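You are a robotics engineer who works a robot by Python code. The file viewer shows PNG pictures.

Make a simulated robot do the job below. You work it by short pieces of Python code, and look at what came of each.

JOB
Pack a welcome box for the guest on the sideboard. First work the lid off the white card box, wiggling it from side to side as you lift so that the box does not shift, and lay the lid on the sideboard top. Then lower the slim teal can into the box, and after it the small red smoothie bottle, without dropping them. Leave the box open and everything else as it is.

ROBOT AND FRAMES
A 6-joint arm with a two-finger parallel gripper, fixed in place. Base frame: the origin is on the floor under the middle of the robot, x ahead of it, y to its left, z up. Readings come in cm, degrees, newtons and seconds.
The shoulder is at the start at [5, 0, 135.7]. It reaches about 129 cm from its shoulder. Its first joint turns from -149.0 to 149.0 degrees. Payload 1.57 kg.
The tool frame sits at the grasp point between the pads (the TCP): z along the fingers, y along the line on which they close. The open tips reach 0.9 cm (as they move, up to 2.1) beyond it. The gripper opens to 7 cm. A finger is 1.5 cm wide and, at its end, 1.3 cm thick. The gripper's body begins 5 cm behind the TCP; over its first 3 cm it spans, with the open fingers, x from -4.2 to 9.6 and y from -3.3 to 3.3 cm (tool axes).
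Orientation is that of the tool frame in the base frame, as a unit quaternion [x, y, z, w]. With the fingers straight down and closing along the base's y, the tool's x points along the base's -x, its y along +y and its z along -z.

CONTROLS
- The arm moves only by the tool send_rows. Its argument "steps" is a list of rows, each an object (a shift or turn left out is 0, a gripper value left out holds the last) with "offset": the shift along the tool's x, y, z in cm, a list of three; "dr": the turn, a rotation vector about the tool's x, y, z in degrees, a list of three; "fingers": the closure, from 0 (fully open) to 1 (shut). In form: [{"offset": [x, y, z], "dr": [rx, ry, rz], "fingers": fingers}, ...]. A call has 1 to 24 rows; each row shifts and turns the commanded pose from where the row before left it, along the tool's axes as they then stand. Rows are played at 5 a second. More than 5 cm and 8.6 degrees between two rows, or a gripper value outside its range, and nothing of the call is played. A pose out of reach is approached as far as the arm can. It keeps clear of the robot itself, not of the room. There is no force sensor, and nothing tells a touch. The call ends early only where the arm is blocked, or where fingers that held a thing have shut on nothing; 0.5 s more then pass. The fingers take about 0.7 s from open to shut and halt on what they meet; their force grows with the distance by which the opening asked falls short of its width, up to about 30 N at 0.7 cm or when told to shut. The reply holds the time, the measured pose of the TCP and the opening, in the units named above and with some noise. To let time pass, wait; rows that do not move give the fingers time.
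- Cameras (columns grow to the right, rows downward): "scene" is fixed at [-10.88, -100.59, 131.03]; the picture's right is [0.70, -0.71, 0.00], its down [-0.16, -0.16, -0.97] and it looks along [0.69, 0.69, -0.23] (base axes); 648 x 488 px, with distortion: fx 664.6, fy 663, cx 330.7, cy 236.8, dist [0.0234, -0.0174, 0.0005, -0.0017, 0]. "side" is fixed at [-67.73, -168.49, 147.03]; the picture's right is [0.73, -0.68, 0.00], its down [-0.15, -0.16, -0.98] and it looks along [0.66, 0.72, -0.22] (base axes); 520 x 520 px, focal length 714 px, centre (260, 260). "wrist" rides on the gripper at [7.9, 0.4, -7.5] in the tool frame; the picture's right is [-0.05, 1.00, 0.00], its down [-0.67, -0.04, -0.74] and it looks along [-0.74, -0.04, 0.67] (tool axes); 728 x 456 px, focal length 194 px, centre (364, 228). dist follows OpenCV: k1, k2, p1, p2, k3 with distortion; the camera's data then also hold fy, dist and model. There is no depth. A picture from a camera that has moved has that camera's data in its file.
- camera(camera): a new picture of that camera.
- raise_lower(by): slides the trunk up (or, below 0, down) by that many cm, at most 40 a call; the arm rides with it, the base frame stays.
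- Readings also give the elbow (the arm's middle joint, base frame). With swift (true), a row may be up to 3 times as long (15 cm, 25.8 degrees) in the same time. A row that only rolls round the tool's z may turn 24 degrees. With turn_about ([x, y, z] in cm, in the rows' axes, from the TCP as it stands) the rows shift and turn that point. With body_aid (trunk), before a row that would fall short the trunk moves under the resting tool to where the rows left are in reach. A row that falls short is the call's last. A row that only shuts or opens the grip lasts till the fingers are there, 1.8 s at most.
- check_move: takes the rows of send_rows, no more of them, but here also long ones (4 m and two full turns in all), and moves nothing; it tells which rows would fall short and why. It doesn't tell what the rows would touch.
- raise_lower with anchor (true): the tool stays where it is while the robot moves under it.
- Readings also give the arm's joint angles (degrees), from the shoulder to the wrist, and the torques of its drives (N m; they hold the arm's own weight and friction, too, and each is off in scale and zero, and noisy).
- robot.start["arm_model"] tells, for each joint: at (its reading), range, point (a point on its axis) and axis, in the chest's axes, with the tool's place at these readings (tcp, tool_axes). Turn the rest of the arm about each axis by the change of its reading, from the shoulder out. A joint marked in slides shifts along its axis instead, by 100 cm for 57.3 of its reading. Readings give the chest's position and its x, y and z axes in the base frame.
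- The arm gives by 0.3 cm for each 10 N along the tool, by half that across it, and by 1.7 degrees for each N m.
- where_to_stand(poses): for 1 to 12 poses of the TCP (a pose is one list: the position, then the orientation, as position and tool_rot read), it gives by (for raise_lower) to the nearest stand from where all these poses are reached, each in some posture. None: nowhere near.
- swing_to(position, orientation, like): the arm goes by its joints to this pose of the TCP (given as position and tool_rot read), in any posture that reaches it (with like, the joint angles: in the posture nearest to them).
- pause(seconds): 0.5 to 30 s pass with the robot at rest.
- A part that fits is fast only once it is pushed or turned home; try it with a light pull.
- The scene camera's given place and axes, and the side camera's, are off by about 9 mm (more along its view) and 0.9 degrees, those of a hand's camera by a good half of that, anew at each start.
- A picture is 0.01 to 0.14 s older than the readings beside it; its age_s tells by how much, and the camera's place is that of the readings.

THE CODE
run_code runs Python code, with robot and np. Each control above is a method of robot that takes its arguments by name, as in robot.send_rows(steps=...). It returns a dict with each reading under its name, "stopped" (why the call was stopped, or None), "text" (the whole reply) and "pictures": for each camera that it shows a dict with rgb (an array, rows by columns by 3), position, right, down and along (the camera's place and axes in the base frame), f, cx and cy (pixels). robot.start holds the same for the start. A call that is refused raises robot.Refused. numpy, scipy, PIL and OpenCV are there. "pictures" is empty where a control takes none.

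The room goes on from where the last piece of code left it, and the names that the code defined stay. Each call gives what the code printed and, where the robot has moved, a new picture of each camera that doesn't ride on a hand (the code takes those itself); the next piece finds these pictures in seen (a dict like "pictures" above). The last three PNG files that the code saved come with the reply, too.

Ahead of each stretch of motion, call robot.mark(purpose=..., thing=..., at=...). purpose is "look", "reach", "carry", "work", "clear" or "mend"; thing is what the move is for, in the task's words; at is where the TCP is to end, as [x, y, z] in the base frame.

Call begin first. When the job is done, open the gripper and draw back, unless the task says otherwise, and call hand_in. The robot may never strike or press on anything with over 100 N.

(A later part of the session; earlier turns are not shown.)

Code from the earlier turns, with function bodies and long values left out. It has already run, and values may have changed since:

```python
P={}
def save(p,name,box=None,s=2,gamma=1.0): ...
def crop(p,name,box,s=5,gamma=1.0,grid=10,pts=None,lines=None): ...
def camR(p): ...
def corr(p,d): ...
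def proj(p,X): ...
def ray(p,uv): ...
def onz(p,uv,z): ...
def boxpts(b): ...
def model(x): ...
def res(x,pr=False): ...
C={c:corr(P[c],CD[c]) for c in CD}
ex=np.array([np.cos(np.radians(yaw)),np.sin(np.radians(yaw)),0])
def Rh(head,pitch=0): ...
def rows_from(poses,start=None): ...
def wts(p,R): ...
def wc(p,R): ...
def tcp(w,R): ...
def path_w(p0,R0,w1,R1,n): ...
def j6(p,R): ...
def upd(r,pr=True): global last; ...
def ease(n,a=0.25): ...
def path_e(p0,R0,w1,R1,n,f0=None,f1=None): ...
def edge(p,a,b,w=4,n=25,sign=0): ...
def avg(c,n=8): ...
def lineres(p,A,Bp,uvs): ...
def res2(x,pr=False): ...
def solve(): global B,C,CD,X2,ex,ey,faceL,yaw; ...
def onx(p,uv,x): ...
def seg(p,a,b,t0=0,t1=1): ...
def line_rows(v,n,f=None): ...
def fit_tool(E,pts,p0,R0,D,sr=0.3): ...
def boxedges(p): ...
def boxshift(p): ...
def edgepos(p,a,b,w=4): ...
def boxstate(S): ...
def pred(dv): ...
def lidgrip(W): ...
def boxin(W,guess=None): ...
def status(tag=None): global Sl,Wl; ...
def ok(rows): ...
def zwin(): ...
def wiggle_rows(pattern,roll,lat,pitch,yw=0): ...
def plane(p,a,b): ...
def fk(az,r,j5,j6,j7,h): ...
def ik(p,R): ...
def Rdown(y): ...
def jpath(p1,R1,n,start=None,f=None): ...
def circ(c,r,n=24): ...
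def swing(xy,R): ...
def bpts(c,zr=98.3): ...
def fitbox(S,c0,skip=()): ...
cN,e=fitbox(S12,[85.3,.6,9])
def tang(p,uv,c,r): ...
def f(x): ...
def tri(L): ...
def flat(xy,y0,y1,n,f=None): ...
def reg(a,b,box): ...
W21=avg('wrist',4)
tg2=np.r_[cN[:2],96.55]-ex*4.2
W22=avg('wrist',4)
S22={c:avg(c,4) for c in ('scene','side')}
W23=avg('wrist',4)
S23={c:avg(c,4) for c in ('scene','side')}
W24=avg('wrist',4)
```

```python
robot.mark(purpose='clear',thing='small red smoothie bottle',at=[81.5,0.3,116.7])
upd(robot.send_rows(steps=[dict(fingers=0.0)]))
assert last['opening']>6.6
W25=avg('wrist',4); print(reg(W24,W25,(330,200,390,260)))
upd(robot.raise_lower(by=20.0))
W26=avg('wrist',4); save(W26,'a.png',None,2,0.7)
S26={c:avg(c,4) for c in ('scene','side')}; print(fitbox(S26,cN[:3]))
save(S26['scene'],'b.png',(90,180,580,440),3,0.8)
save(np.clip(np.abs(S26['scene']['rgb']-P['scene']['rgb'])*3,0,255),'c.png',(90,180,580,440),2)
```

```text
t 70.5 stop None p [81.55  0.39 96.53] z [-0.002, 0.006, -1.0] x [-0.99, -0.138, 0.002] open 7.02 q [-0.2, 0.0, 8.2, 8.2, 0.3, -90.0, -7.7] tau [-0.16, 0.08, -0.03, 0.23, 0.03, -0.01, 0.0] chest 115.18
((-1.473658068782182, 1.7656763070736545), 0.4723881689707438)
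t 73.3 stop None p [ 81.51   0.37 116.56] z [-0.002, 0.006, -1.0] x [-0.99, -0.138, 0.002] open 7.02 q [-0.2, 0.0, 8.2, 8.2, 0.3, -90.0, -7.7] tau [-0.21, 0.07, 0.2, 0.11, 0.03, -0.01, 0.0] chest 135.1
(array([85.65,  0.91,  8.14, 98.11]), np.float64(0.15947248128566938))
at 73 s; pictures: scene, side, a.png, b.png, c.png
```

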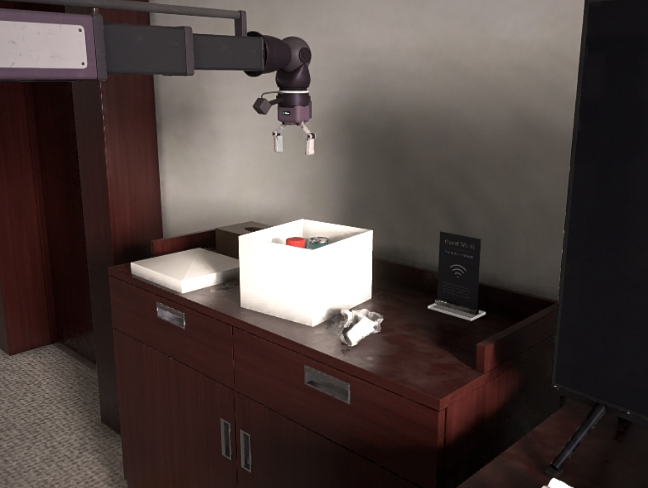

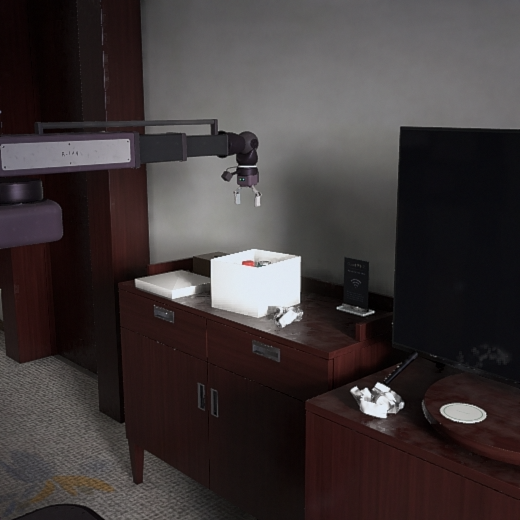

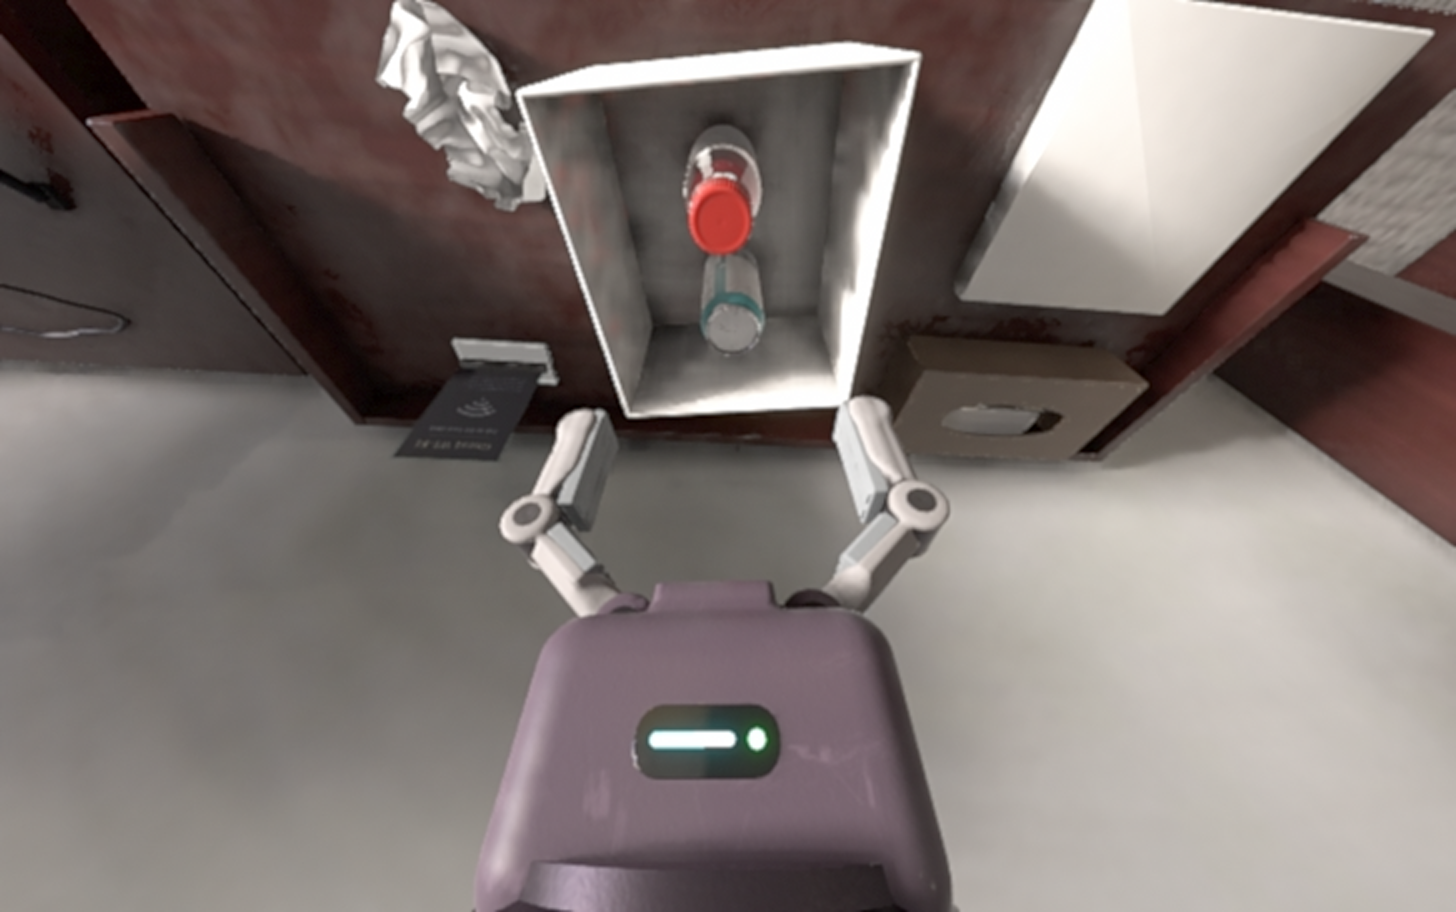

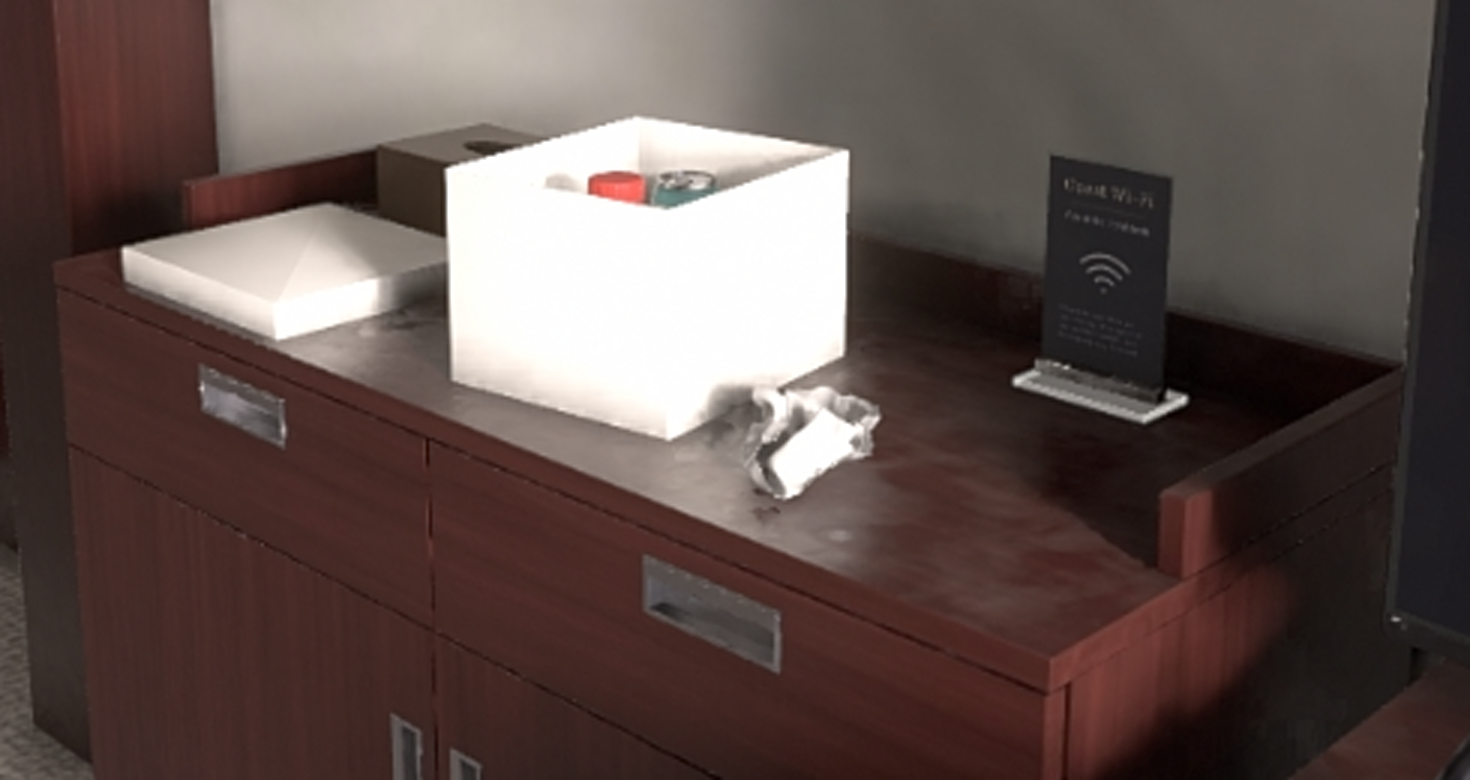

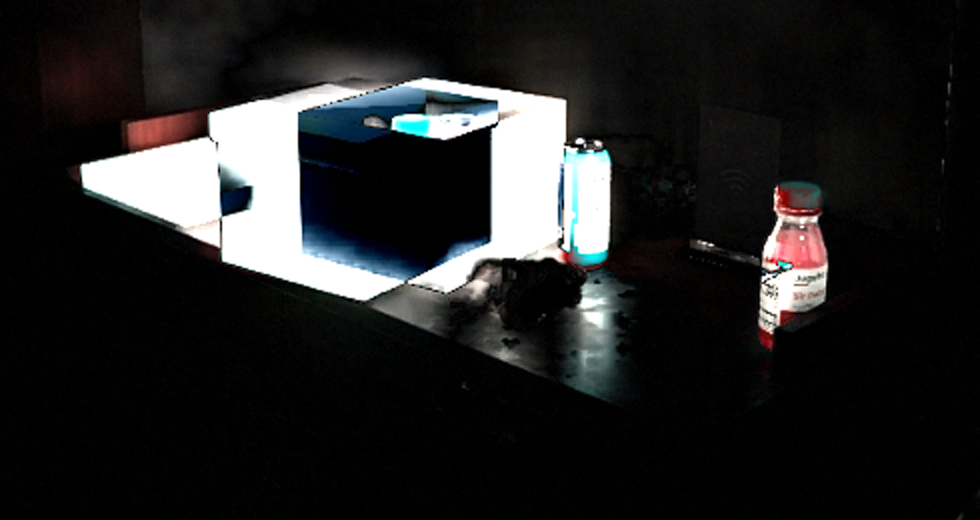

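Request:
hand_in()

```text
Handed in.
```

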